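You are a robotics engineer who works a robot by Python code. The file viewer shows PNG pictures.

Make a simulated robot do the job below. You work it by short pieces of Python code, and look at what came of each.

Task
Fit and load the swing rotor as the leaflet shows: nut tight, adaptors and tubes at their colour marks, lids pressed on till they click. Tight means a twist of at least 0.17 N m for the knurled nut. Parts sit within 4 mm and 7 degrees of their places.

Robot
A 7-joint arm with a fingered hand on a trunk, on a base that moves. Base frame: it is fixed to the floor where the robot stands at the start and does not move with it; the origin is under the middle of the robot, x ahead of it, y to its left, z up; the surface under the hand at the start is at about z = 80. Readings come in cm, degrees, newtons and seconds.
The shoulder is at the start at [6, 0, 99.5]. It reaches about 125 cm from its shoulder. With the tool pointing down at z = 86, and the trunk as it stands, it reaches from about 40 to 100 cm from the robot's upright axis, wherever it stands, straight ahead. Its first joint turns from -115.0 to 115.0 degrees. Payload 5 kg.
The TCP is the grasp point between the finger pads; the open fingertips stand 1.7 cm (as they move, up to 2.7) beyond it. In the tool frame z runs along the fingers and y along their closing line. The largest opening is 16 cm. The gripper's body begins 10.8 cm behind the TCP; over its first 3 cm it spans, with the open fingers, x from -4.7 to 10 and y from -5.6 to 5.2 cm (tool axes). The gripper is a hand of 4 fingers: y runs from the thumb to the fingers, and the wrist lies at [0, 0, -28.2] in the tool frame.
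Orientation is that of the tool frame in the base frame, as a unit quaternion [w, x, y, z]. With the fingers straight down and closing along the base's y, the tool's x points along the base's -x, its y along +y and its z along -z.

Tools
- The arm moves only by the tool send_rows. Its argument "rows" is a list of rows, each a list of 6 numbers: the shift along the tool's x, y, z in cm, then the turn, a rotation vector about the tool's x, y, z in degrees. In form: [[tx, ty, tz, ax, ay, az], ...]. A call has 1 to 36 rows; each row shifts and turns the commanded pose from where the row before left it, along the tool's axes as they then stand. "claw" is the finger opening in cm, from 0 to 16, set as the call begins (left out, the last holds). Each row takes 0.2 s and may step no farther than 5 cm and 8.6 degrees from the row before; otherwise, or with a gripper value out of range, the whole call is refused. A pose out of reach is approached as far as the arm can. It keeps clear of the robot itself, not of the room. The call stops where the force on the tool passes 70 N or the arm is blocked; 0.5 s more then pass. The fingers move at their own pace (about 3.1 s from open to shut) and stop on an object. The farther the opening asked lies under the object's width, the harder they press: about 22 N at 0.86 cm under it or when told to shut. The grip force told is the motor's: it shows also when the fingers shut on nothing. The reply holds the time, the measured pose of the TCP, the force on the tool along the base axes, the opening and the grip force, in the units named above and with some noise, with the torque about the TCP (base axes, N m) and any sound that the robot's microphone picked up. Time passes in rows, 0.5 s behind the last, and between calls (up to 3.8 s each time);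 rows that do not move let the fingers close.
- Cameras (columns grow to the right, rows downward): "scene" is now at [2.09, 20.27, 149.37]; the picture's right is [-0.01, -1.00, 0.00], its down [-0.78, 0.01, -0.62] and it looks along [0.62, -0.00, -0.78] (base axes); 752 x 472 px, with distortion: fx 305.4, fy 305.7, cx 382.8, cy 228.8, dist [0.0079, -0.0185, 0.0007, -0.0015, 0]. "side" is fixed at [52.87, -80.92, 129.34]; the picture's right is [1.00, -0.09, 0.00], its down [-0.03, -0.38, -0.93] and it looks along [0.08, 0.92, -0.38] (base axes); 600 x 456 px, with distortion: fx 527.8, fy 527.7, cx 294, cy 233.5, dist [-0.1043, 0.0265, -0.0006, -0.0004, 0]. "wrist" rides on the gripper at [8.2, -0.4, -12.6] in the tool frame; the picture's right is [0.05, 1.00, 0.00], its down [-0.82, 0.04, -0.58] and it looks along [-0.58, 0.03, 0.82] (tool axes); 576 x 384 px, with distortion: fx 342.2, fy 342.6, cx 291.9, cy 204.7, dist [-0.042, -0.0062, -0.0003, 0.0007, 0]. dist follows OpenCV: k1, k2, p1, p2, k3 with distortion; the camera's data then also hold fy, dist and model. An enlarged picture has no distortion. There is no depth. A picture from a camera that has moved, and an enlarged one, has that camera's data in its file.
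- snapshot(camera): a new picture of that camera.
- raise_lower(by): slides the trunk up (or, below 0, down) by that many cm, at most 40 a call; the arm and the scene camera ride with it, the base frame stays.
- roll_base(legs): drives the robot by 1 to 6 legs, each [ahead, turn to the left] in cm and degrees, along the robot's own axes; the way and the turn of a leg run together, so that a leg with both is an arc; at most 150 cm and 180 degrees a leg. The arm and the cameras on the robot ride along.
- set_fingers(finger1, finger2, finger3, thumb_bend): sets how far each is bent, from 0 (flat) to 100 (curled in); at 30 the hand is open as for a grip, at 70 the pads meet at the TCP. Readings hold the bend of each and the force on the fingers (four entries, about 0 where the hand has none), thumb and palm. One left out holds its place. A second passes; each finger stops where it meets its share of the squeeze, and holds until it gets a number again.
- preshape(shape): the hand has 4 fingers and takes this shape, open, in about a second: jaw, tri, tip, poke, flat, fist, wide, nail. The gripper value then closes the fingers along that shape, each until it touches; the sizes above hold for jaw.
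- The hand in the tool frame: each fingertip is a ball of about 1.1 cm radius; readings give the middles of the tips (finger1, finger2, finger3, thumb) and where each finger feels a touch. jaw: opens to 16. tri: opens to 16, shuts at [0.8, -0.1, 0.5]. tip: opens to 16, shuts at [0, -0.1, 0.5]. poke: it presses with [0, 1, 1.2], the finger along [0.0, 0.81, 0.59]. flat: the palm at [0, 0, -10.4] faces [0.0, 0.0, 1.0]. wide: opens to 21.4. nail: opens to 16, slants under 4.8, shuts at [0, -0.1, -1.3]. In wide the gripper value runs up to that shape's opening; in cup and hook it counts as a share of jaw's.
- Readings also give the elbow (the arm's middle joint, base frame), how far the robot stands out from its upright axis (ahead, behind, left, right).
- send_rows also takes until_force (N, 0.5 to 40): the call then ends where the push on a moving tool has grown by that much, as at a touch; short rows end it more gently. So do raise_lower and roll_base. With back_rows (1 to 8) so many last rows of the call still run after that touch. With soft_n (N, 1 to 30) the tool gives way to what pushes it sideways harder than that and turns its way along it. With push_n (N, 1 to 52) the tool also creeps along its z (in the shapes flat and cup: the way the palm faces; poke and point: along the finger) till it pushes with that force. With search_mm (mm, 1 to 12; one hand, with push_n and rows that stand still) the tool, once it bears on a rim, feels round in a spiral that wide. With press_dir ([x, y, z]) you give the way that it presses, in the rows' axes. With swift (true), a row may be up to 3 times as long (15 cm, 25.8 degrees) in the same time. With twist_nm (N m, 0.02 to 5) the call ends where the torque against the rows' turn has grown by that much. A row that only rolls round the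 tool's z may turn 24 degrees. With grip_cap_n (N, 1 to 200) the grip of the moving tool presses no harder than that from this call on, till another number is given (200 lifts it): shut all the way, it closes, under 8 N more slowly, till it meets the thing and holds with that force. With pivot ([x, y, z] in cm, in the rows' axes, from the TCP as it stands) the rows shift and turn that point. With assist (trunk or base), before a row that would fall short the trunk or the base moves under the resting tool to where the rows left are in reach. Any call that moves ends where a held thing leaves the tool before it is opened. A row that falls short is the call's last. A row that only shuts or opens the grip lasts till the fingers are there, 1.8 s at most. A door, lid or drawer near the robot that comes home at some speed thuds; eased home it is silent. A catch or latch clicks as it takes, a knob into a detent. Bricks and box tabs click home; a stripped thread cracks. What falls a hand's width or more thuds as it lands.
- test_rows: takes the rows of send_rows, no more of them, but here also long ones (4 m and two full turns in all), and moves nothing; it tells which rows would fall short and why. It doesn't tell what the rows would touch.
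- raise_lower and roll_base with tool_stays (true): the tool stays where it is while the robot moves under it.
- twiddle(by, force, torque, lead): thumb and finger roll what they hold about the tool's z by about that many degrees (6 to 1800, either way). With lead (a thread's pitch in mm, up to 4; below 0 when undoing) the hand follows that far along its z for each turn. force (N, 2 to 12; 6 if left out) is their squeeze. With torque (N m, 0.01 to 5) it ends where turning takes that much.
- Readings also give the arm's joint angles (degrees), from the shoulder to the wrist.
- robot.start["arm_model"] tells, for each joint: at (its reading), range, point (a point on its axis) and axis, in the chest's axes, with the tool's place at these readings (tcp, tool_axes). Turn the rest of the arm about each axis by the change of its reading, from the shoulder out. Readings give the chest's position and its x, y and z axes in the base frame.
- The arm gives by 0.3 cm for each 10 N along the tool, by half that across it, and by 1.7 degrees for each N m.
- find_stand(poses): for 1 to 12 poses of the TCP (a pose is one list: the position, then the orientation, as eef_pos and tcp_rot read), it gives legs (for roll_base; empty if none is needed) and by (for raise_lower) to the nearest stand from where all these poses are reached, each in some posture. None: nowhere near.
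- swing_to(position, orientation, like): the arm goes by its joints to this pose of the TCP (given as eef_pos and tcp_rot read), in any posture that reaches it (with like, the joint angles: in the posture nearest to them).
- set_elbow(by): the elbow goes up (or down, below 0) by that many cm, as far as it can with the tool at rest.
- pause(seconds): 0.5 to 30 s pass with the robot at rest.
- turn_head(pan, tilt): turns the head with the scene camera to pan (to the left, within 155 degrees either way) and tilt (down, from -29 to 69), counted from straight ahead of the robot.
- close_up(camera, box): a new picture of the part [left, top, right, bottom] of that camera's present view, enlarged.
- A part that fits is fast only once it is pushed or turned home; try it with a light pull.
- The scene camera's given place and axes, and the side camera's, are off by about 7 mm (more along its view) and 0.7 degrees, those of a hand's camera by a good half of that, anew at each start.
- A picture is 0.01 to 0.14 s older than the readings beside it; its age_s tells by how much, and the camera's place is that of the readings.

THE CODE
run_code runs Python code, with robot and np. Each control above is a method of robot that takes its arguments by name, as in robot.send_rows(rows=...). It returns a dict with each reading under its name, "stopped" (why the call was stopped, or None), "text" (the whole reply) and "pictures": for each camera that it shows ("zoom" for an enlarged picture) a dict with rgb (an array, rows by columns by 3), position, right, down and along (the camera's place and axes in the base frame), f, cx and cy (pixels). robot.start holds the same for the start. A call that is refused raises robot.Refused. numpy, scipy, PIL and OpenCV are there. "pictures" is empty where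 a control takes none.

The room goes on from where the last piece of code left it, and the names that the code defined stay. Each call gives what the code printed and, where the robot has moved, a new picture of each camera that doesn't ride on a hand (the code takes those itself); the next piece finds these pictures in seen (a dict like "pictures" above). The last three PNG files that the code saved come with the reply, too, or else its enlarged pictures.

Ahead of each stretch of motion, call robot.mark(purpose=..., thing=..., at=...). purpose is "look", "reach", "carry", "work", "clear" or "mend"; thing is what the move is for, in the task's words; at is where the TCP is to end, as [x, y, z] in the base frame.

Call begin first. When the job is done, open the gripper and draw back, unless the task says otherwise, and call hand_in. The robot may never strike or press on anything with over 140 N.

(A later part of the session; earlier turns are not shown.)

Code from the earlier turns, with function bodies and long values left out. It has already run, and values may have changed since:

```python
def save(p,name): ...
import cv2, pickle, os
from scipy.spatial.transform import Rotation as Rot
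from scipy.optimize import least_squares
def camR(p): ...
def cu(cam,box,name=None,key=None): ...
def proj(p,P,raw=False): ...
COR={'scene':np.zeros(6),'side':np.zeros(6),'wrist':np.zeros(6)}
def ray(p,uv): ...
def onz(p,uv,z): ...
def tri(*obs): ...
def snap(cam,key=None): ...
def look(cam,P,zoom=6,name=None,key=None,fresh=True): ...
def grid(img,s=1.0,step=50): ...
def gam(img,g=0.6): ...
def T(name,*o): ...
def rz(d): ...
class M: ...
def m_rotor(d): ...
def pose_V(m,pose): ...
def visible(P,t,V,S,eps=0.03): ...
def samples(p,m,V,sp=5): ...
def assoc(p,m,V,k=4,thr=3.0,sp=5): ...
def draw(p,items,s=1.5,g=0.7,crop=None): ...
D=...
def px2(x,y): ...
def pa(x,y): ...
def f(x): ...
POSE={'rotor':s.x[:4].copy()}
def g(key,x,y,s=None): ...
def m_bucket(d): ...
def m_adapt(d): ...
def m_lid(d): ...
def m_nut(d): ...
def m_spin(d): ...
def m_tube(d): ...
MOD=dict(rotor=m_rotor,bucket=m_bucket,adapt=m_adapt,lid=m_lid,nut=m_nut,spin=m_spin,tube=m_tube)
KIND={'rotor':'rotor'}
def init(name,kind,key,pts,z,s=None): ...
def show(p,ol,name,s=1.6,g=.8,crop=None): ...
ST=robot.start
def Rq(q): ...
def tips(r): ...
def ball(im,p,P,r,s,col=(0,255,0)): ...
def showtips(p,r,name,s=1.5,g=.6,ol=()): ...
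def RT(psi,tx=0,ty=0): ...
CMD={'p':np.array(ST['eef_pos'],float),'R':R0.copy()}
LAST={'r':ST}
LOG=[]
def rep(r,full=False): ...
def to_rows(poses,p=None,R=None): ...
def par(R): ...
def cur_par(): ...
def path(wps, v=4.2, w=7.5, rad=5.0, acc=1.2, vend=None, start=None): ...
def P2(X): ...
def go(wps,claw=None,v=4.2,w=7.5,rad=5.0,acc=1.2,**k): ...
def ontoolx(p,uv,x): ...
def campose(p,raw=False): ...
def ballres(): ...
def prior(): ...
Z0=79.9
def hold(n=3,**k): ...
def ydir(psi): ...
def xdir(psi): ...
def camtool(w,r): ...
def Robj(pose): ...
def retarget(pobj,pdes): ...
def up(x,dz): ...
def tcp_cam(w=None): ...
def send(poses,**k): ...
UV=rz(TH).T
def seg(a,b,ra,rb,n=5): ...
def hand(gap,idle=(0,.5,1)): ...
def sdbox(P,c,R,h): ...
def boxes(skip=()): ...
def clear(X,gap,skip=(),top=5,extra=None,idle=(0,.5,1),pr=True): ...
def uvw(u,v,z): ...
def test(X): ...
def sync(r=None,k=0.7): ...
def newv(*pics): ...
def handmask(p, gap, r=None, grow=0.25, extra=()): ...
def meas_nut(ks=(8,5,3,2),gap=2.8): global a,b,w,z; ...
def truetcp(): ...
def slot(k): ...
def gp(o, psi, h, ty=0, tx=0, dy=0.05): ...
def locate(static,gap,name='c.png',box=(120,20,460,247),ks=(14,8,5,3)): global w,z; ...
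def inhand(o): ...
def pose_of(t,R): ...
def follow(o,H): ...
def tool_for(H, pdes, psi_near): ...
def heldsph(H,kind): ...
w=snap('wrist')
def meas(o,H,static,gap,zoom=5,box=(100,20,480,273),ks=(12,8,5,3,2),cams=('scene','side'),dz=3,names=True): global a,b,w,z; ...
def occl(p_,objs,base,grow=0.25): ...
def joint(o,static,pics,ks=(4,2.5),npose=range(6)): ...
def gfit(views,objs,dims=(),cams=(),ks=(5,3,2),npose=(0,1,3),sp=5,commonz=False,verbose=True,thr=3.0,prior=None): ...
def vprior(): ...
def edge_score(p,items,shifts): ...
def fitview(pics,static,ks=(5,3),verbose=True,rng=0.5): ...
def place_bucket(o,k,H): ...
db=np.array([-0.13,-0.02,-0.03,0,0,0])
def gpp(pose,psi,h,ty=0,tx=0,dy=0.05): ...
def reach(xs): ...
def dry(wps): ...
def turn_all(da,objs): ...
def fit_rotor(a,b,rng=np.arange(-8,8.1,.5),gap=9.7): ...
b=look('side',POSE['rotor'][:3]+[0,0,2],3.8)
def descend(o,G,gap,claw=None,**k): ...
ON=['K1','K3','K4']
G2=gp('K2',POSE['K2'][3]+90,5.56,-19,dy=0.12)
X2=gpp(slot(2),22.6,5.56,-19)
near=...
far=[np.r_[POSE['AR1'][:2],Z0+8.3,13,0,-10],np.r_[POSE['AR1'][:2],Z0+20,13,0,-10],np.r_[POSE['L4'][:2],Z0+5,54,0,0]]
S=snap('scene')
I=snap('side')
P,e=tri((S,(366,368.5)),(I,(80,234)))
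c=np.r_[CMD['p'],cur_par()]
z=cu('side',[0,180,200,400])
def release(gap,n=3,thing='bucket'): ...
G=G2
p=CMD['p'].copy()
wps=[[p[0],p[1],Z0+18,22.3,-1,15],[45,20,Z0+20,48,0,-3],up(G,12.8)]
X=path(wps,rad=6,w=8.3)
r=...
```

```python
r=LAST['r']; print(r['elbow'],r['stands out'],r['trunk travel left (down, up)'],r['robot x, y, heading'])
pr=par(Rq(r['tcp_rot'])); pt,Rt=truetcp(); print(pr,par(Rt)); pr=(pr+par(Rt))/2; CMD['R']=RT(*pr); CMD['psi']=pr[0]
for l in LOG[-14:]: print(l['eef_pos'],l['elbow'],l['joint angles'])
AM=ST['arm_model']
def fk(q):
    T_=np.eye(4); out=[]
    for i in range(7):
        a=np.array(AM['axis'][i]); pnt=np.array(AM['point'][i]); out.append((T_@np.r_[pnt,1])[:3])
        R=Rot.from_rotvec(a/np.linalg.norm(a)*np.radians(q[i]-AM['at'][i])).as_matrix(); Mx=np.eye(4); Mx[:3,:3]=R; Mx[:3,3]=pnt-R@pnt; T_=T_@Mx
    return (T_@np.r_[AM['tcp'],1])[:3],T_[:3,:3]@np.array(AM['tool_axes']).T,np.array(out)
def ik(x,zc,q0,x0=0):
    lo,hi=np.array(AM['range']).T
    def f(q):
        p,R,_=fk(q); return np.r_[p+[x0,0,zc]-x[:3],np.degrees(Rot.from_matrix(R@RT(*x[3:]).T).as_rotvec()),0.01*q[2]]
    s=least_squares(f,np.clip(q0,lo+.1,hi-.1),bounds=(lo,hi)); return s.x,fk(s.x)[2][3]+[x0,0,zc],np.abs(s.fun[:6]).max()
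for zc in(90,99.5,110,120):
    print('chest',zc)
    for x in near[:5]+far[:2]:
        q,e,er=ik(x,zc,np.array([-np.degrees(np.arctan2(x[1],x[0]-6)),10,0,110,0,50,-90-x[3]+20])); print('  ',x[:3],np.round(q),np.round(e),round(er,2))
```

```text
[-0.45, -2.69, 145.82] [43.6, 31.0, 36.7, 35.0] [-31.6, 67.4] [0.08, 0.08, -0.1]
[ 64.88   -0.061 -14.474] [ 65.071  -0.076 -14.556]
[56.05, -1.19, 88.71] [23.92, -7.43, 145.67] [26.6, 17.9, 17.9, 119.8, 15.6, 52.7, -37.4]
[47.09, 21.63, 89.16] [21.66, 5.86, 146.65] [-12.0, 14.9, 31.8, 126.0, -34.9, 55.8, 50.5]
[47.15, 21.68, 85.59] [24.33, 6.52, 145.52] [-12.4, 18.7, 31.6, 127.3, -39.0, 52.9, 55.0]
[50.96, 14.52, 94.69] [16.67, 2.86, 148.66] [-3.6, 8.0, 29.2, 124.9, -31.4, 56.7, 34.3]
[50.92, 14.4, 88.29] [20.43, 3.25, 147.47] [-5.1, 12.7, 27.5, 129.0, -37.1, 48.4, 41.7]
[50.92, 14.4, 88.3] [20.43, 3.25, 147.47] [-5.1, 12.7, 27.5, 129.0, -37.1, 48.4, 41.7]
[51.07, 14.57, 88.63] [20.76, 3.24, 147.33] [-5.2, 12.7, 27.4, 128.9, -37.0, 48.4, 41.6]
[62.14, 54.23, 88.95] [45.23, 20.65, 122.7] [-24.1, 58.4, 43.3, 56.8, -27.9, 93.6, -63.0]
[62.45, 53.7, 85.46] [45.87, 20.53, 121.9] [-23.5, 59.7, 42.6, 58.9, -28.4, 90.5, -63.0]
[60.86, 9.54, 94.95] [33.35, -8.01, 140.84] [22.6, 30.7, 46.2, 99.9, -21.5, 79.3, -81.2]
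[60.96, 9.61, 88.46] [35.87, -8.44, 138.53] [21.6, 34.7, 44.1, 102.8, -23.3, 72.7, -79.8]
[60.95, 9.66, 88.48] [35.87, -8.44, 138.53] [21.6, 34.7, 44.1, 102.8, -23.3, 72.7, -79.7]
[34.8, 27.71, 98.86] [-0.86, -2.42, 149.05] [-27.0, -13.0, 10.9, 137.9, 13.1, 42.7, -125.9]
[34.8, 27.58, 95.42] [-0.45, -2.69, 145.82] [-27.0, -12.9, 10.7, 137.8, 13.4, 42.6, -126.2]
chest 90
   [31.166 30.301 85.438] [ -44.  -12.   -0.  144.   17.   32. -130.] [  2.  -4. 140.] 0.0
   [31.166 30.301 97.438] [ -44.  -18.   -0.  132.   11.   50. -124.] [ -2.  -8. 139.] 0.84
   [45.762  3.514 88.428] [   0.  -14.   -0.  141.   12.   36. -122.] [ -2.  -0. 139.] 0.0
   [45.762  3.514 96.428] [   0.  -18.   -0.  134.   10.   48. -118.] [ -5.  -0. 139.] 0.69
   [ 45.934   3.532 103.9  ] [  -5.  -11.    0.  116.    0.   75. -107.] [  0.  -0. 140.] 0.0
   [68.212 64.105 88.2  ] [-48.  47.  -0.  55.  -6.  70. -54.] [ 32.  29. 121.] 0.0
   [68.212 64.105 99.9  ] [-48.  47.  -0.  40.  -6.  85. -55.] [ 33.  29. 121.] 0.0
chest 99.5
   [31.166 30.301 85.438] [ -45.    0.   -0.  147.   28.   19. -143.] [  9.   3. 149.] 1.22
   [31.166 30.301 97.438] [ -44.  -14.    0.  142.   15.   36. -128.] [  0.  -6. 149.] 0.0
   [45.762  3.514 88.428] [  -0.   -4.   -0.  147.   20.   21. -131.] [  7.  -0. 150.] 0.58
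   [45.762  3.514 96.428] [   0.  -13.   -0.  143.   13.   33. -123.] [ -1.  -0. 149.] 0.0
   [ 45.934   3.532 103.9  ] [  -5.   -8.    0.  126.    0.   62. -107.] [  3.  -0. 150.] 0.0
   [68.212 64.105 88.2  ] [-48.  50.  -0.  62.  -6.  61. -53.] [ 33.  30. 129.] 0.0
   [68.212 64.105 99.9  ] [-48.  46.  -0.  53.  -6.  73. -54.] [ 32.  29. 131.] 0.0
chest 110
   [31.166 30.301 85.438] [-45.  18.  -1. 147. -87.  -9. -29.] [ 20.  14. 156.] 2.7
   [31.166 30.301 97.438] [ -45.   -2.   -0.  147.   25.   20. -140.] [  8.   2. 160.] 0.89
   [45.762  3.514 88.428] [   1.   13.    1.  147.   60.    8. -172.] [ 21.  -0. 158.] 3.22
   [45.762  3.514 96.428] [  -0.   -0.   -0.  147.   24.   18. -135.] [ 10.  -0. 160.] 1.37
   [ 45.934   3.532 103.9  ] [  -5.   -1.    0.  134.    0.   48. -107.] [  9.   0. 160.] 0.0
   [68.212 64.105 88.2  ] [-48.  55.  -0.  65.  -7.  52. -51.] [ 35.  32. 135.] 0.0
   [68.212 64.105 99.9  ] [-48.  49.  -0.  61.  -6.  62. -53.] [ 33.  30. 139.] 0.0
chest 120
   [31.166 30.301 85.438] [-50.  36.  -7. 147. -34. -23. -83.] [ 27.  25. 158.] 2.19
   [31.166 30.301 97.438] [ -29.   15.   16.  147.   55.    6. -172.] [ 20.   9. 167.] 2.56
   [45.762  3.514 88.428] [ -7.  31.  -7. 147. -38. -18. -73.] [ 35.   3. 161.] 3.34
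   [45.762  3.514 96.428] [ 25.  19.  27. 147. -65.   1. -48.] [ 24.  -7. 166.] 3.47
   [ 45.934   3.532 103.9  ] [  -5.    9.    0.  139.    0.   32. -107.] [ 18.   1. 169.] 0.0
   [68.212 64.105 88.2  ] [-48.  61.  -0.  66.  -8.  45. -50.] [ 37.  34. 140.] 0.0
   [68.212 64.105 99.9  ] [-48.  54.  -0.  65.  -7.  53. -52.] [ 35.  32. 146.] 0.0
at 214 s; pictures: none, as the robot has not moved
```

```python
far=[np.r_[POSE['AR1'][:2],Z0+8.3,13,0,-12],np.r_[POSE['AR1'][:2]-[1,1],Z0+18,13,0,-12],np.r_[POSE['AR1'][:2],Z0+8.3,13,0,0],np.r_[POSE['L4'][:2],Z0+5,54,0,0]]
for x0 in(-5,-7,-9):
    print('base',x0)
    for x in near+far:
        q,e,er=ik(x,96.1,np.array([-np.degrees(np.arctan2(x[1],x[0]-6)),10,0,110,0,50,-90-x[3]+20]),x0); print('  ',x[:3],np.round(q),np.round(e-[x0,0,0]),round(er,2))
```

```text
base -5
   [31.166 30.301 85.438] [ -38.   -1.   -0.  144.   27.   24. -146.] [  9.   2. 146.] 0.0
   [31.166 30.301 97.438] [ -38.  -12.   -0.  135.   16.   42. -134.] [  1.  -4. 146.] 0.0
   [45.762  3.514 88.428] [   0.   -3.   -0.  140.   17.   26. -127.] [  8.  -0. 146.] 0.0
   [45.762  3.514 96.428] [   0.   -9.   -0.  135.   12.   38. -121.] [  2.  -0. 146.] 0.0
   [ 45.934   3.532 103.9  ] [  -4.   -4.    0.  117.    0.   67. -108.] [  7.   0. 146.] 0.0
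   [34.753 20.298 84.9  ] [-31.   3.  -0. 138.   0.  40. -54.] [ 12.   3. 146.] 0.0
   [34.753 20.298 99.9  ] [-31.  -9.  -0. 127.   0.  62. -54.] [  3.  -2. 146.] 0.0
   [68.212 64.105 88.2  ] [-46.  52.  -0.  52.  -7.  66. -55.] [ 36.  30. 123.] 0.0
   [67.212 63.105 97.9  ] [-46.  48.  -0.  48.  -7.  74. -56.] [ 34.  29. 126.] 0.0
   [68.212 64.105 88.2  ] [-44.  64.  -0.  29.   0.  87. -59.] [ 40.  32. 114.] 0.0
   [71.566 56.153 84.9  ] [ -39.   57.   -0.   46.    0.   77. -105.] [ 41.  28. 119.] 0.0
base -7
   [31.166 30.301 85.438] [ -36.    1.    0.  142.   27.   24. -149.] [ 10.   3. 146.] 0.0
   [31.166 30.301 97.438] [ -36.  -10.   -0.  134.   16.   42. -136.] [  2.  -3. 146.] 0.0
   [45.762  3.514 88.428] [   0.   -0.    0.  138.   17.   26. -127.] [ 10.  -0. 146.] 0.0
   [45.762  3.514 96.428] [   0.   -7.   -0.  132.   12.   38. -121.] [  4.  -0. 146.] 0.0
   [ 45.934   3.532 103.9  ] [  -4.   -2.    0.  115.    0.   67. -108.] [  9.   0. 146.] 0.0
   [34.753 20.298 84.9  ] [-30.   4.  -0. 136.   0.  40. -55.] [ 13.   4. 146.] 0.0
   [34.753 20.298 99.9  ] [-30.  -7.  -0. 125.   0.  62. -55.] [  5.  -1. 146.] 0.0
   [68.212 64.105 88.2  ] [-45.  55.  -0.  47.  -7.  68. -56.] [ 37.  30. 121.] 0.0
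   [67.212 63.105 97.9  ] [-45.  51.  -0.  42.  -6.  76. -57.] [ 36.  29. 124.] 0.0
   [68.212 64.105 88.2  ] [-43.  73.  -0.  10.   0.  97. -60.] [ 42.  33. 107.] 0.07
   [71.566 56.153 84.9  ] [ -38.   61.   -0.   39.    0.   80. -106.] [ 42.  28. 117.] 0.0
base -9
   [31.166 30.301 85.438] [ -35.    2.   -0.  140.   28.   25. -151.] [ 11.   4. 146.] 0.0
   [31.166 30.301 97.438] [ -35.   -8.   -0.  132.   17.   42. -138.] [  4.  -2. 146.] 0.0
   [45.762  3.514 88.428] [   0.    2.    0.  135.   16.   26. -126.] [ 12.  -0. 146.] 0.0
   [45.762  3.514 96.428] [   0.   -5.   -0.  130.   12.   38. -121.] [  6.  -0. 146.] 0.0
   [ 45.934   3.532 103.9  ] [  -4.    1.    0.  112.    0.   67. -108.] [ 11.   0. 146.] 0.0
   [34.753 20.298 84.9  ] [-28.   6.  -0. 133.   0.  41. -57.] [ 14.   5. 145.] 0.0
   [34.753 20.298 99.9  ] [-28.  -5.  -0. 123.   0.  62. -57.] [  6.   0. 146.] 0.0
   [68.212 64.105 88.2  ] [-44.  58.   0.  41.  -6.  70. -58.] [ 38.  31. 119.] 0.0
   [67.212 63.105 97.9  ] [-44.  55.  -0.  36.  -6.  79. -59.] [ 37.  30. 121.] 0.0
   [68.212 64.105 88.2  ] [-42.  73.  -0.  10.   0.  96. -61.] [ 42.  33. 107.] 0.92
   [71.566 56.153 84.9  ] [ -37.   65.   -0.   31.    0.   84. -107.] [ 44.  28. 113.] 0.0
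at 214 s; pictures: none, as the robot has not moved
```

```python
robot.mark(purpose='reach',thing='bucket',at=G[:3].tolist())
r=robot.roll_base(legs=[[-6.5,0]],tool_stays=True); rep(r); print(r['robot x, y, heading'],r['chest position'],r['elbow'])
pr=par(Rq(r['tcp_rot'])); CMD['R']=RT(*pr); CMD['psi']=pr[0]
locate(['K2','AB2'],9.7)
def test(X,pr=True):
    idx=np.unique(np.round(np.linspace(0,len(X)-1,min(len(X),36))).astype(int))
    r=robot.test_rows(rows=to_rows(P2(X[idx]))); ok=r['text'].startswith('every row is in reach')
    if pr or not ok: print(r['text'].split('\n')[0])
    return ok
def dry(wps): return test(path(wps,v=8,w=15,acc=100))
dry([up(G,4),G,up(G,9),up(X2,8),X2])
print(seen['scene']['position'],snap('scene')['position'])
```

```text
t 216.1 pos [34.82, 27.56, 95.37] dcmd [ 0.27 -0.25 -0.06] drot [-0.   0.  -0.1] F [-0.2, -0.7, -0.1] T [-0.01, 0.05, -0.01] gap 9.84 grip 0.0 ff [0.1, 0.1, 0.1, 0.0, 0.0, 0.0] stop None
[-6.87, -0.15, -0.2] [-6.51, 0.06, 96.18] [-1.91, 0.01, 146.28]
wr/K2:271/277,0.22 wr/AB2:103/104,0.32 wr/K2:453/473,0.23 wr/AB2:173/173,0.59
view cor [ 0.494 -0.059  0.026  0.029  0.05   0.013]
true [34.551 27.796 95.373] cmd [34.547 27.81  95.427] read [34.82, 27.56, 95.37] rot err [ 0.192 -0.044 -0.048]
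every row is in reach
[  2.08  20.28 146.  ] [ -4.44  20.29 146.  ]
at 216 s; pictures: scene, side, c.png
```

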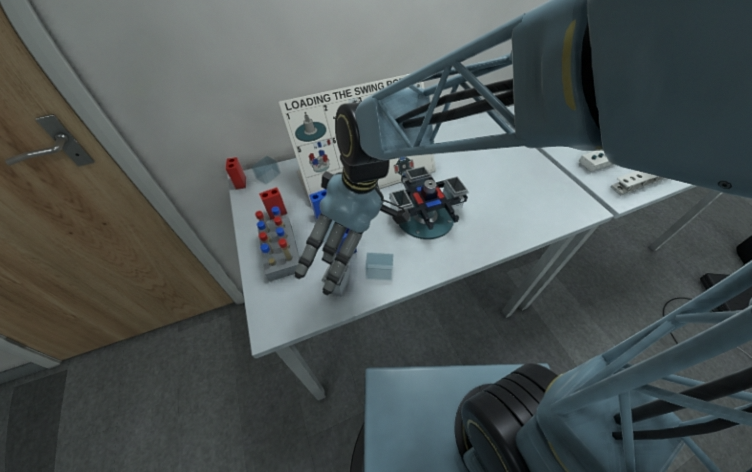

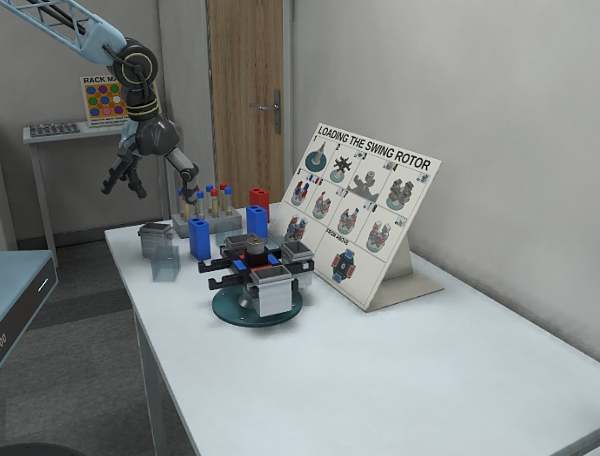

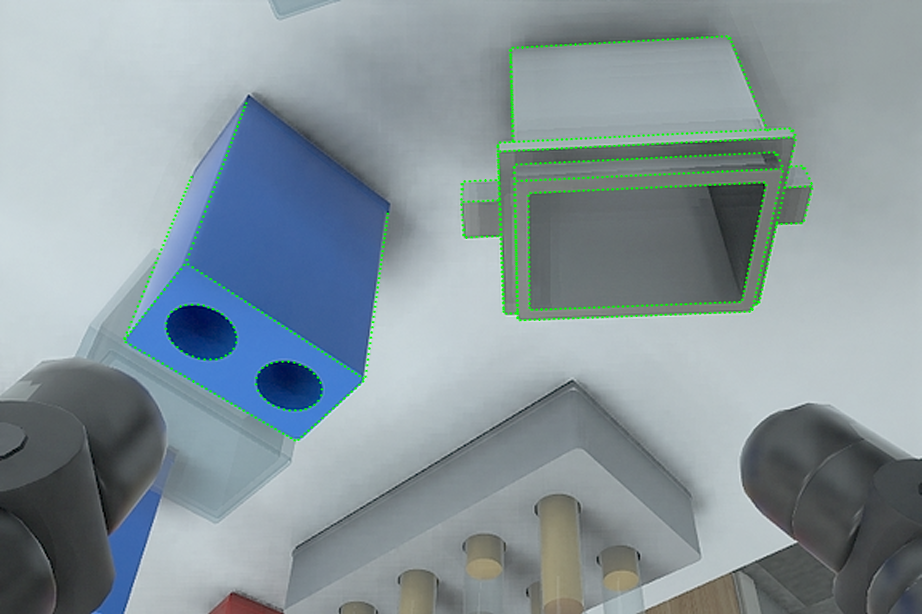

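```python
COR['wrist']=COR['wrist']-db; COR[w['vid']]=COR[w['vid']]+db; CMD['p']=truetcp()[0]
G=gp('K2',POSE['K2'][3]+90,5.56,-20,dy=0.12)
wps=[up(G,6.5),up(G,3.6)]; o=clear(path(wps,rad=3),9.7)
r=go(wps,rad=3,v=2.5,acc=.8,claw=9.4)
locate(['K2','AB2'],9.4,name=None)
r,e=descend('K2',G,9.4)
```

```text
[(1.11, 'AB2', 'ttip', 5), (2.19, 'K2', 'ttip', 5), (4.79, 'L1', 'ttip', 5), (6.49, 'table', 'idle', 5), (8.36, 'L3', 'tnail', 5)]
t 217.9 pos [31.27, 30.19, 89.11] dcmd [ 0.11 -0.1   0.07] drot [ 0.  -0.   0.1] F [-0.4, -0.4, 0.4] T [-0.01, 0.03, -0.01] gap 9.38 grip 0.0 ff [0.1, 0.1, 0.1, 0.1, 0.0, 0.0] stop None
   > joints allow a turn about the tool's z of: [320.0, 0.0]
wr/K2:313/322,0.25 wr/AB2:78/78,0.96 wr/K2:519/549,0.19 wr/AB2:16/16,0.99
view cor [ 0.293  0.067  0.126 -0.002  0.037  0.022]
true [31.126 30.292 89.055] cmd [31.163 30.293 89.035] read [31.27, 30.19, 89.11] rot err [ 0.213 -0.007  0.028]
t 219.9 pos [31.32, 30.11, 85.34] dcmd [ 0.16 -0.18 -0.1 ] drot [ 0.  -0.   0.1] F [0.9, 0.3, 0.4] T [-0.01, 0.01, 0.0] gap 9.38 grip 0.0 ff [0.0, 0.0, 0.0, 0.0, 0.1, 0.0] stop None
   > joints allow a turn about the tool's z of: [320.0, -20.0]
wr/K2:330/360,0.23 wr/K2:524/552,0.20
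view cor [ 0.31  -0.119 -0.017  0.03   0.024 -0.017]
true [31.186 30.254 85.283] cmd [31.163 30.293 85.435] read [31.32, 30.11, 85.34] rot err [ 0.107 -0.054 -0.013]
err in tool [ 0.08  -0.034  0.134]
at 220 s; pictures: scene, side, c.png
```

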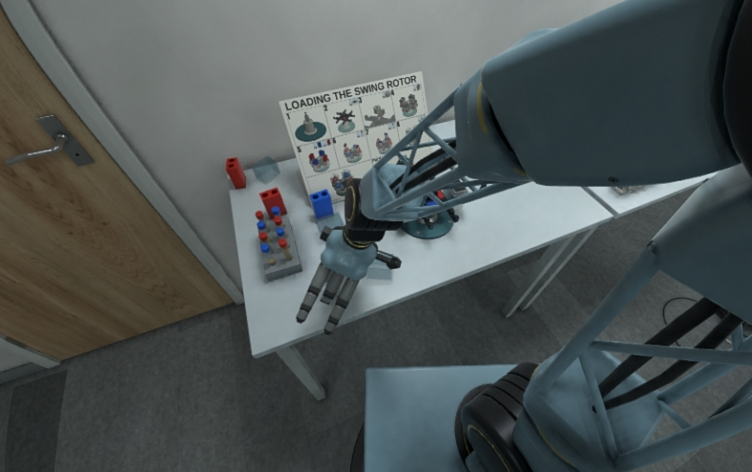

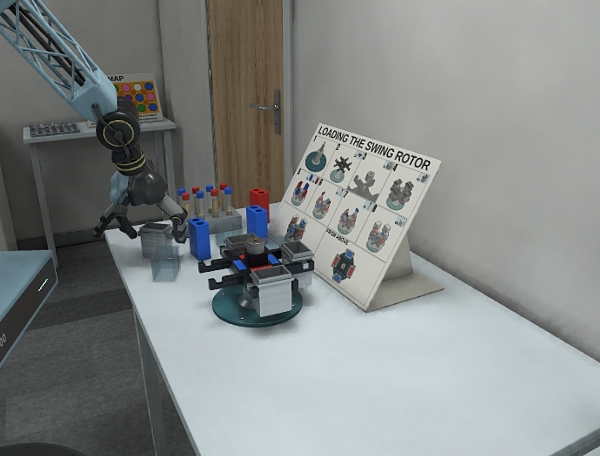

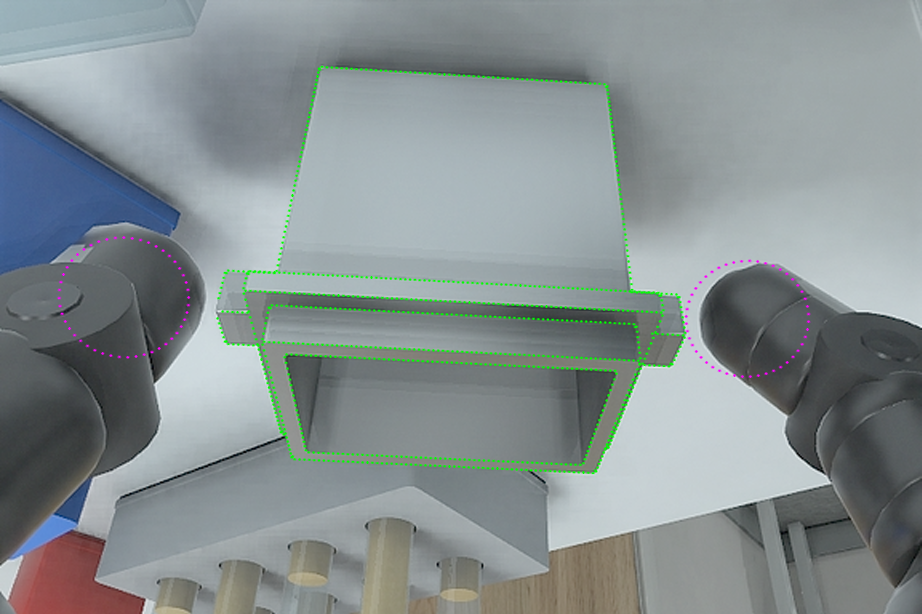

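```python
def rotor_now(gap=9.5,scene=True,parts=True):
    snap('wrist'); P=POSE['rotor'][:3]+[0,0,1]; pics=[look('side',P,3.8)]
    if scene: pics.append(look('scene',P,6))
    for p_ in pics: handmask(p_,gap)
    rng=np.arange(-7,7.1,.35); sc=[]; m=m_rotor(D); mb=m_bucket(D)
    for da in rng:
        ps=POSE['rotor'].copy(); ps[3]+=da; sc.append(sum(edge_score(p_,[(m,ps)],np.zeros((1,2)))[0] for p_ in pics))
    da=rng[int(np.argmax(sc))]; turn_all(da,['rotor']+ON); y0=POSE['rotor'][3]
    gfit([(p_,['rotor']) for p_ in pics],['rotor'],ks=(3,2),npose=(0,1,3) if scene else (3,)); turn_all(POSE['rotor'][3]-y0,ON)
    return pics
pics=rotor_now(scene=False); show(pics[0],['rotor'],'b.png',1.4)
c=np.r_[CMD['p'],cur_par()]; c[2]+=.12; CMD['p'][2]+=.12; H=inhand('K2'); CMD['p'][2]-=.12
Xs=tool_for(H,slot(2),20); print(Xs)
wps=[up(c,8.5),[(c[0]+Xs[0])/2,(c[1]+Xs[1])/2,Z0+17,(c[3]+Xs[3])/2,0,-20],up(Xs,8.3),up(Xs,6.3)]
X=path(wps,rad=4,acc=1,start=c); o=clear(X[2:],8.0,skip=['K2'],extra=heldsph(H,'bucket')); ok=test(np.r_[X,[Xs]])
if ok and o[0][0]>0.5:
    robot.mark(purpose='carry',thing='bucket',at=Xs[:3].tolist())
    r=send(P2(np.r_[[c],[c],[c],X]),claw=7.5,grip_cap_n=8); CMD['psi']=Xs[3]; print(r['fingertips'])
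    if not r['stopped']:
        H=meas('K2',H,['rotor'],7.9); joint('K2',['rotor'],[w,z,b]); CMD['p']=truetcp()[0]; H=inhand('K2'); print(slot(2))
```

```text
si/rotor:769/981,0.47
rotor [53.35   6.625 86.746 18.424 -0.028  0.032]
[ 45.506   4.103  88.392  18.424   0.    -20.   ]
[(0.78, 'rotor', 'held', 11), (1.99, 'AB2', 'tnail', 0), (3.81, 'nut', 'held', 10), (3.82, 'L1', 'held', 0), (3.93, 'K1', 'held', 11)]
every row is in reach
t 221.7 pos [31.27, 30.2, 89.39] dcmd [-0.19 -0.24  0.08] drot [ 0.  -0.2  2.7] F [-0.5, -1.9, 0.4] T [0.06, -0.1, -0.03] gap 7.36 grip 0.1 ff [0.1, 0.0, 0.1, 0.0, 0.0, 0.0] stop stopped in row 7: the held thing left the tool; the commanded pose is now the measured one
   > joints allow a turn about the tool's z of: [320.0, -20.0]
   > stopped in row 7: the held thing left the tool; the commanded pose is now the measured one
[[2.94, 12.32, -1.37], [-0.06, 4.74, 0.75], [-3.01, 12.4, -1.35], [0.02, -5.0, 0.41]]
at 222 s; pictures: scene, side, b.png
```

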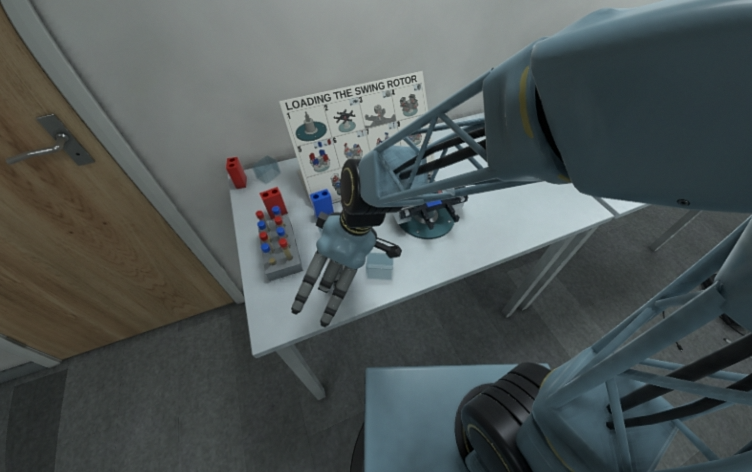

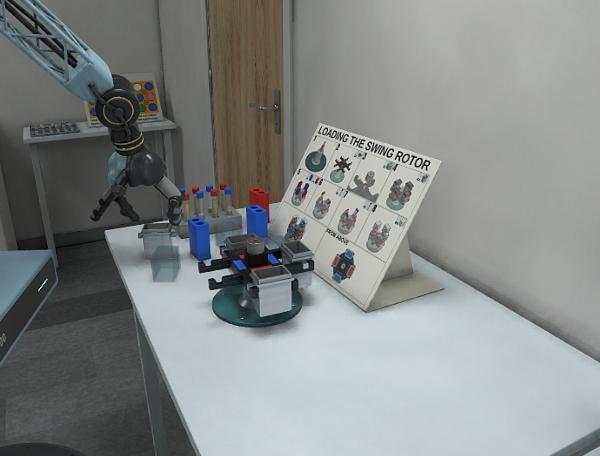

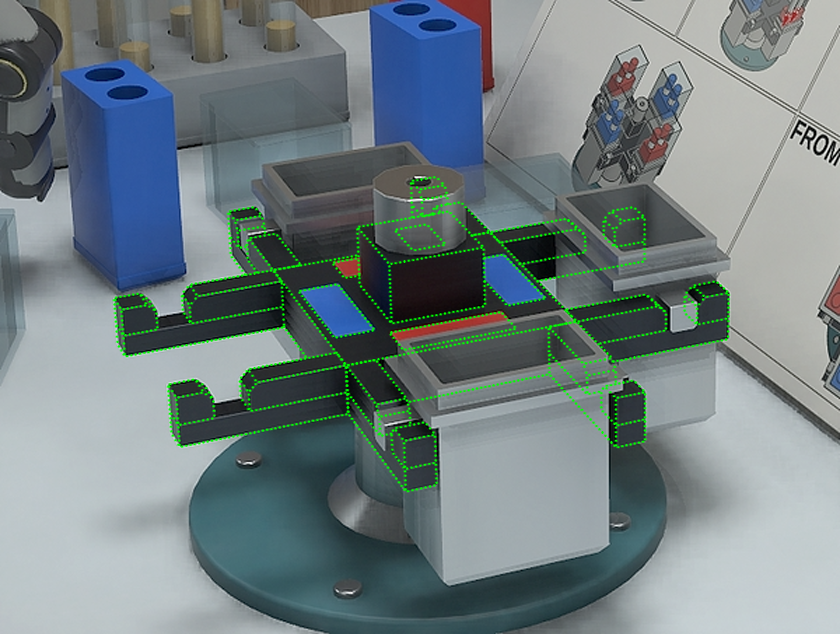

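```python
pr=par(Rq(LAST['r']['tcp_rot'])); CMD['R']=RT(*pr); CMD['psi']=pr[0]; print(pr)
w=snap('wrist'); b=look('side',POSE['K2'][:3]+[0,0,4],6); save(cv2.resize(gam(w['rgb'],.7),None,fx=1.8,fy=1.8),'c.png'); show(b,['K2'],'b.png',1.5)
```

```text
[ 71.738   0.156 -20.069]
at 222 s; pictures: c.png, b.png
```

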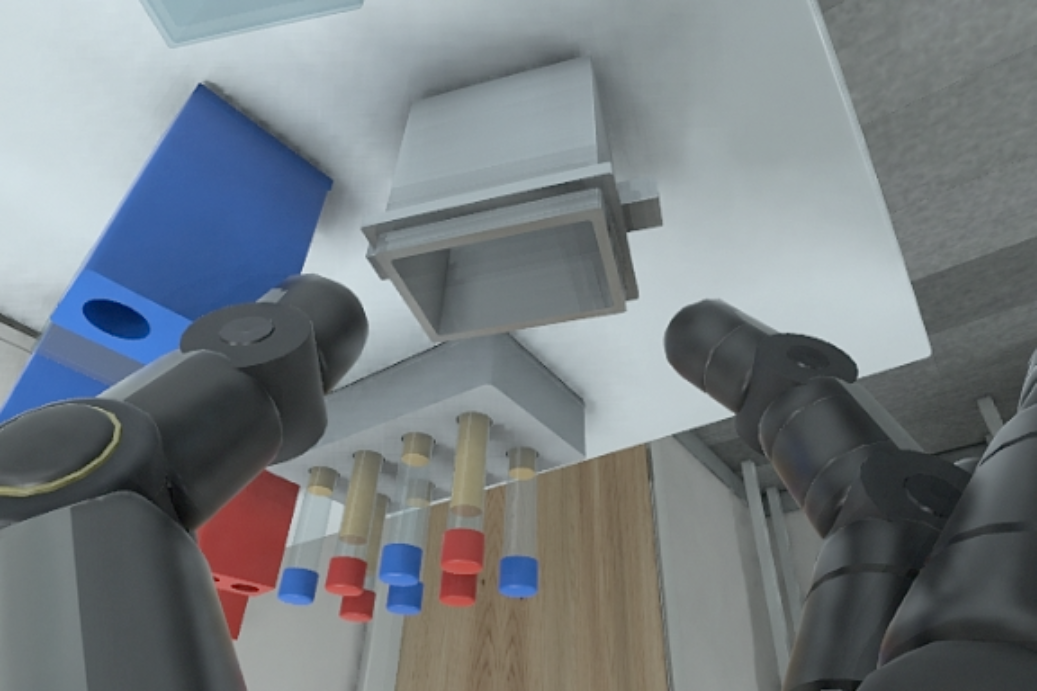

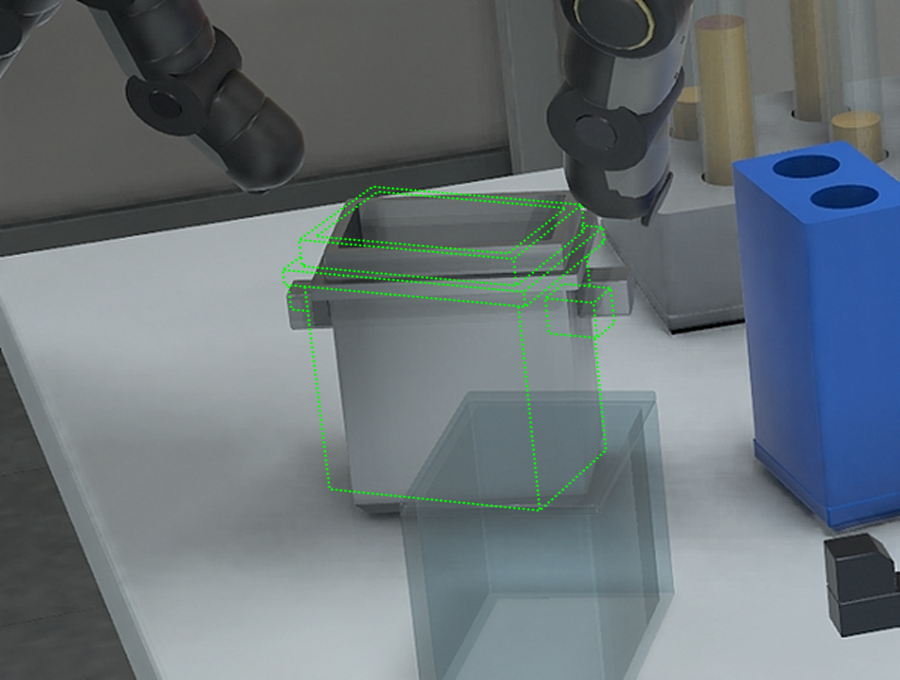

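```python
z=cu('wrist',[120,0,460,227])
for p_ in(w,z,b): handmask(p_,7.4)
fitview([w],['AB2','L1'],rng=.6); z['vid']=w['vid']
def search(o,pics,dx=1.5,da=30,step=.25,astep=3):
    m=MOD[KIND[o]](D); best=None; p0=POSE[o].copy()
    G_=np.array([(i,j,0) for i in np.arange(-dx,dx+.01,step) for j in np.arange(-dx,dx+.01,step)])
    for an in np.arange(-da,da+.1,astep):
        ps=p0.copy(); ps[3]+=an; s=0
        for p_ in pics:
            c=ps[:3]+[0,0,4]; s=s+edge_score(p_,[(m,ps)],proj(p_,c+G_)-proj(p_,c))
        i=s.argmax()
        if best is None or s[i]>best[0]: q=ps.copy(); q[:3]+=G_[i]; best=(s[i],q)
    POSE[o]=best[1]; print('search',best)
POSE['K2']=np.r_[POSE['K2'][:3],-2]
search('K2',[w,b],1.5,15,.15,2)
gfit([(w,['K2']),(z,['K2']),(b,['K2'])],['K2'],ks=(6,4,2)); show(z,['K2'],'c.png',1.6); show(b,['K2'],'b.png',1.5)
CMD['p']=truetcp()[0]
for psi in(POSE['K2'][3]+90,POSE['K2'][3]-90):
    for ty in(-30,-20,0,20):
        G=gp('K2',psi,5.62,ty,dy=0.12); print(round(psi),ty,end=' '); clear([G,up(G,1.5),up(G,3)],9.2,skip=['K2'],top=3)
```

```text
wr/AB2:93/93,1.20 wr/L1:27/27,0.27
view cor [ 0.22  -0.053 -0.023  0.004  0.025 -0.002]
search (np.float64(6.952453999136881), array([31.632, 30.421, 79.906,  1.   ]))
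wr/K2:329/351,0.29 wr/K2:548/589,0.30 si/K2:389/444,0.29
K2 [31.643 30.456 79.906  0.911]
91 -30 [(-0.64, 'AB2', 'th', 0), (2.49, 'table', 'idle', 0), (4.58, 'L1', 'th', 0)]
91 -20 [(-0.86, 'AB2', 'th', 0), (2.97, 'table', 'idle', 0), (5.16, 'L1', 'th', 0)]
91 0 [(-1.16, 'AB2', 'th', 0), (3.63, 'table', 'fnail', 0), (5.85, 'L1', 'ttip', 0)]
91 20 [(-0.73, 'AB2', 'th', 0), (2.95, 'table', 'idle', 0), (5.29, 'R0', 'palm', 0)]
-89 -30 [(-2.31, 'AB2', 'idle', 0), (-0.77, 'L3', 'idle', 0), (2.44, 'B4', 'cam', 0)]
-89 -20 [(-2.22, 'AB2', 'idle', 0), (-0.54, 'L3', 'idle', 0), (2.95, 'table', 'idle', 0)]
-89 0 [(-2.14, 'AB2', 'idle', 0), (0.55, 'L3', 'idle', 0), (3.63, 'table', 'fnail', 0)]
-89 20 [(-2.21, 'AB2', 'idle', 0), (1.43, 'L3', 'idle', 0), (2.95, 'table', 'idle', 0)]
at 222 s; pictures: c.png, b.png
```

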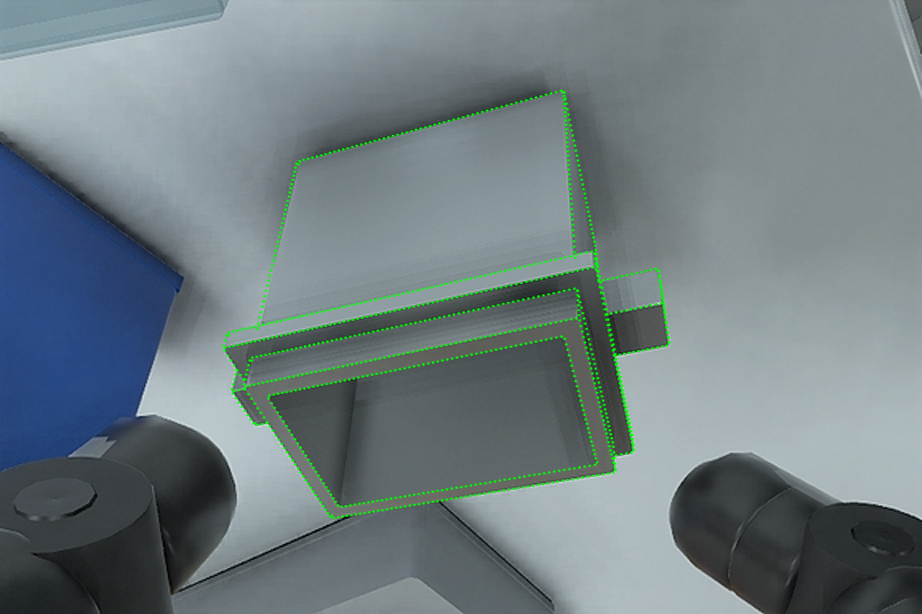

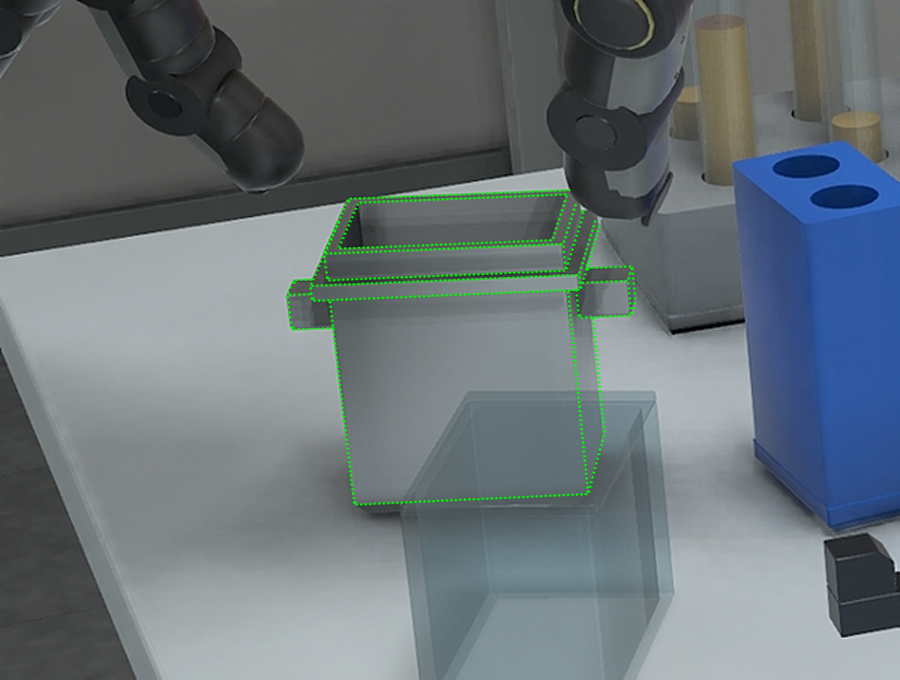

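```python
G1=gp('K2',85,7.8,-20,dy=0.1); G1b=G1+[-0.7,-0.3,0,-16,0,0]
clear([up(G1,1),G1,G1b],7.4,skip=['K2']); ok=dry([up(G1,1.2),G1,G1b])
if ok:
    robot.mark(purpose='mend',thing='bucket',at=G1b[:3].tolist())
    r=go([up(G1,1.3),G1],v=1.2,w=4,acc=.5,rad=1,until_force=3)
    r=hold(1,claw=0,grip_cap_n=4); print(r['fingertips'])
    H=inhand('K2')
    r=go([G1b],v=.5,w=3.5,acc=.3)
    follow('K2',H); POSE['K2']=np.r_[POSE['K2'][:2],Z0,POSE['K2'][3]]
    def refit(o,static,gap,dx=.6,da=10,side=True):
        global w,z,b
        w=snap('wrist'); z=cu('wrist',[120,20,460,247]); pics=[w,z]
        if side: b=look('side',POSE[o][:3]+[0,0,4],6); pics.append(b)
        for p_ in pics: handmask(p_,gap)
        fitview([w],static,rng=.6); z['vid']=w['vid']
        search(o,[w]+pics[2:],dx,da,.1,2); gfit([(p_,[o]) for p_ in pics],[o],ks=(6,4,2)); show(z,[o],'c.png',1.6); CMD['p']=truetcp()[0]
    refit('K2',['AB2'],5.5); show(b,['K2'],'b.png',1.5)
    G=gp('K2',POSE['K2'][3]+90,5.62,-20,dy=0.12); clear([G,up(G,1.5),up(G,3)],9.3,skip=['K2'],top=3); print(G,CMD['p'])
```

```text
[(0.74, 'AB2', 'ttip', 1), (3.9, 'L1', 'ttip', 2), (5.13, 'table', 'idle', 2), (7.93, 'L3', 'ttip', 1), (8.99, 'rack', 'ttip', 1)]
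every row is in reach
t 223.6 pos [31.66, 30.12, 87.63] dcmd [ 0.13 -0.17 -0.05] drot [-0.  -0.2  0.2] F [0.5, -0.7, -0.3] T [0.0, 0.05, 0.01] gap 7.4 grip 0.0 ff [0.1, 0.1, 0.0, 0.0, 0.1, 0.0] stop None
   > joints allow a turn about the tool's z of: [340.0, 0.0]
t 225.1 pos [31.67, 30.14, 87.68] dcmd [ 0.14 -0.15  0.  ] drot [ 0.1 -0.1  0.1] F [0.9, -0.6, 0.5] T [-0.01, 0.04, 0.01] gap 5.62 grip 3.6 ff [0.1, 3.0, 0.0, 0.1, 2.9, 0.0] stop None
   > mean force: [-0.09, -0.01, 0.06]
   > touch: [-, [0.2, 3.17, 1.08], -, [0.22, -3.19, 0.66]]
   > joints allow a turn about the tool's z of: [340.0, 0.0]
[[3.05, 11.69, -0.81], [-0.01, 3.84, 0.57], [-2.96, 11.67, -0.84], [-0.13, -4.15, 0.42]]
t 226.6 pos [30.89, 29.93, 87.8] dcmd [ 0.06 -0.06  0.12] drot [ 0.1  0.1 -0.1] F [1.0, 0.6, 0.7] T [-0.01, 0.02, -0.02] gap 5.62 grip 3.8 ff [0.1, 2.6, 0.0, 0.0, 2.9, 0.1] stop None
   > touch: [-, [0.04, 2.88, 0.78], -, [0.24, -3.02, 0.6]]
   > joints allow a turn about the tool's z of: [320.0, -10.0]
wr/AB2:64/71,0.65
view cor [ 0.146  0.061  0.079 -0.007  0.011  0.004]
search (np.float64(5.444453884916616), array([ 30.784,  30.518,  79.9  , -15.089]))
wr/K2:208/280,0.34 wr/K2:340/479,0.55 si/K2:200/350,0.39
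K2 [ 30.794  30.52   79.9   -15.856]
[(1.23, 'AB2', 'th', 0), (2.98, 'table', 'idle', 0), (3.41, 'L1', 'th', 0)]
[ 30.631  30.385  85.489  74.144   0.    -20.   ] [30.934 30.159 87.854]
at 227 s; pictures: scene, side, c.png, b.png
```

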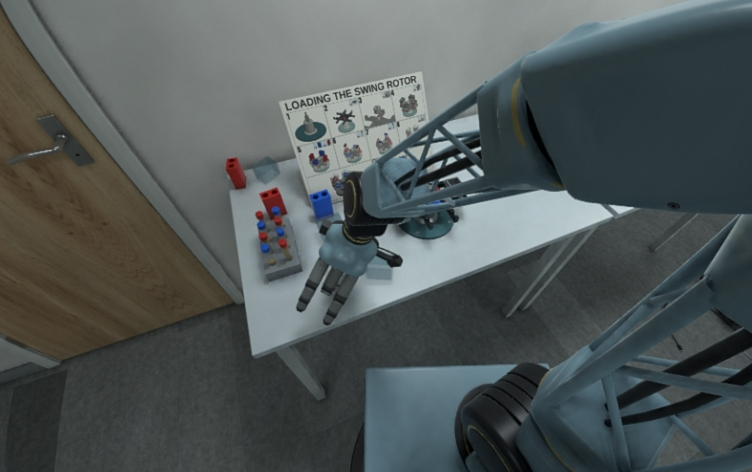

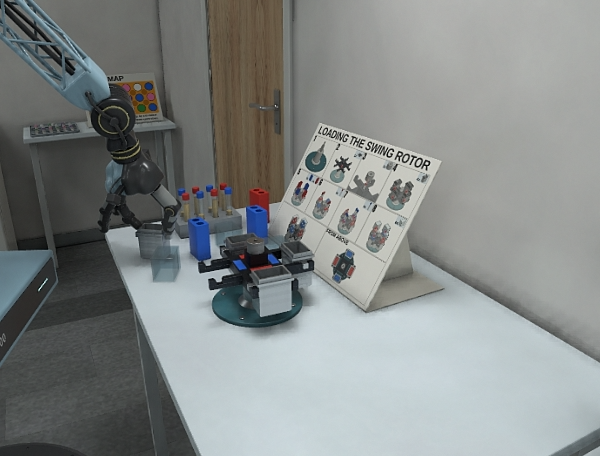

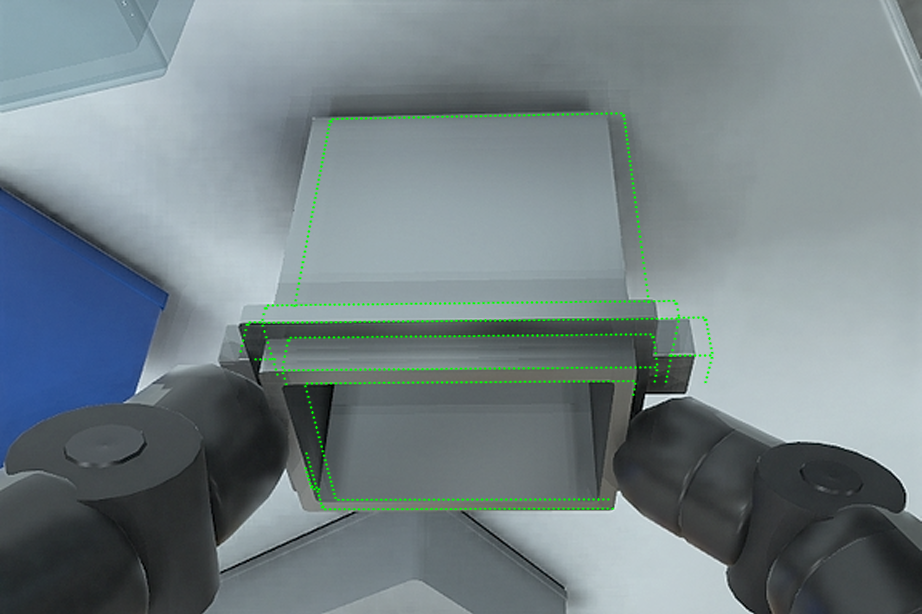

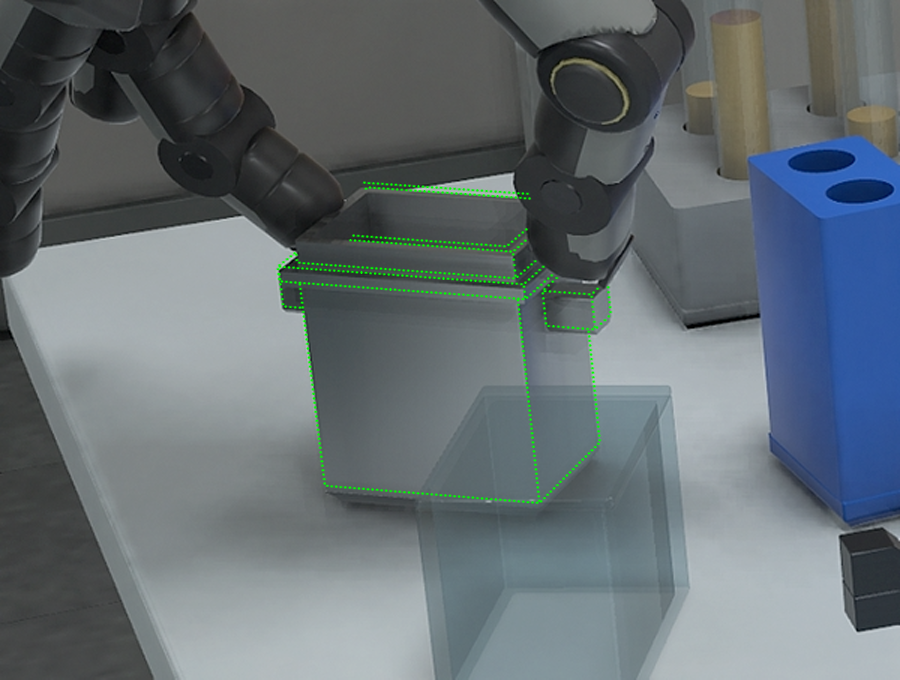

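```python
r=hold(3,claw=9.4)
w=snap('wrist'); z=cu('wrist',[120,20,460,247]); b=look('side',POSE['K2'][:3]+[0,0,4],6)
for p_ in(w,z,b): handmask(p_,9.4)
POSE['K2'][:2]=[30.85,30.35]; fitview([w,z],['K2'],rng=.6)
gfit([(w,['K2']),(z,['K2']),(b,['K2'])],['K2'],cams=[w['vid']],ks=(5,3,2),prior=vprior); print(COR[w['vid']]); CMD['p']=truetcp()[0]; show(z,['K2'],'b.png',1.6)
G=gp('K2',POSE['K2'][3]+90,5.66,-20,dy=0.12); o=clear([G,up(G,1.5),up(G,3)],9.3,skip=['K2'],top=3); print(G,CMD['p'])
if o[0][0]>0.5:
    r=go([up(G,1.4),G],v=.8,w=3,acc=.4,rad=.6,until_force=3)
    locate(['K2'],9.4,name=None,box=(100,60,480,313)); print('err world',CMD['p']-G[:3],'lateral',(CMD['p']-G[:3])@xdir(G[3])); showtips(z,r,'c.png',1.6,ol=['K2'])
```

```text
t 228.8 pos [30.9, 29.91, 87.79] dcmd [-0.03 -0.25 -0.06] drot [0.1 0.  0.1] F [-0.3, 0.7, 0.1] T [0.02, 0.0, 0.02] gap 9.35 grip 0.1 ff [0.0, 0.0, 0.0, 0.0, 0.0, 0.0] stop None
   > mean force: [0.1, 0.24, 0.29]
   > joints allow a turn about the tool's z of: [320.0, -10.0]
wr/K2:308/331,0.21 wr/K2:533/569,0.24
view cor [ 0.379 -0.053  0.121  0.013  0.02   0.038]
wr/K2:307/331,0.24 wr/K2:532/568,0.20 si/K2:409/454,0.17
K2 [ 30.848  30.167  79.9   -15.741]
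[ 0.325 -0.153 -0.015  0.02   0.022  0.017]
[(1.33, 'AB2', 'th', 0), (3.03, 'table', 'idle', 0), (3.14, 'L1', 'th', 0)]
[ 30.686  30.031  85.529  74.259   0.    -20.   ] [30.713 30.002 87.706]
t 230.4 pos [30.9, 30.01, 85.49] dcmd [ 0.21 -0.02 -0.04] drot [-0.1  0.1  0.1] F [0.3, -1.3, -0.4] T [0.02, -0.01, 0.03] gap 9.31 grip 0.1 ff [0.0, 0.0, 0.0, 0.0, 0.0, 0.0] stop None
   > joints allow a turn about the tool's z of: [320.0, -10.0]
wr/K2:326/356,0.24 wr/K2:506/548,0.21
view cor [0.335 0.05  0.014 0.026 0.03  0.005]
true [30.619 30.062 85.497] cmd [30.686 30.031 85.529] read [30.9, 30.01, 85.49] rot err [ 0.092 -0.023 -0.08 ]
err world [-0.066  0.03  -0.032] lateral -0.011304328432548433
at 230 s; pictures: scene, side, b.png, c.png
```

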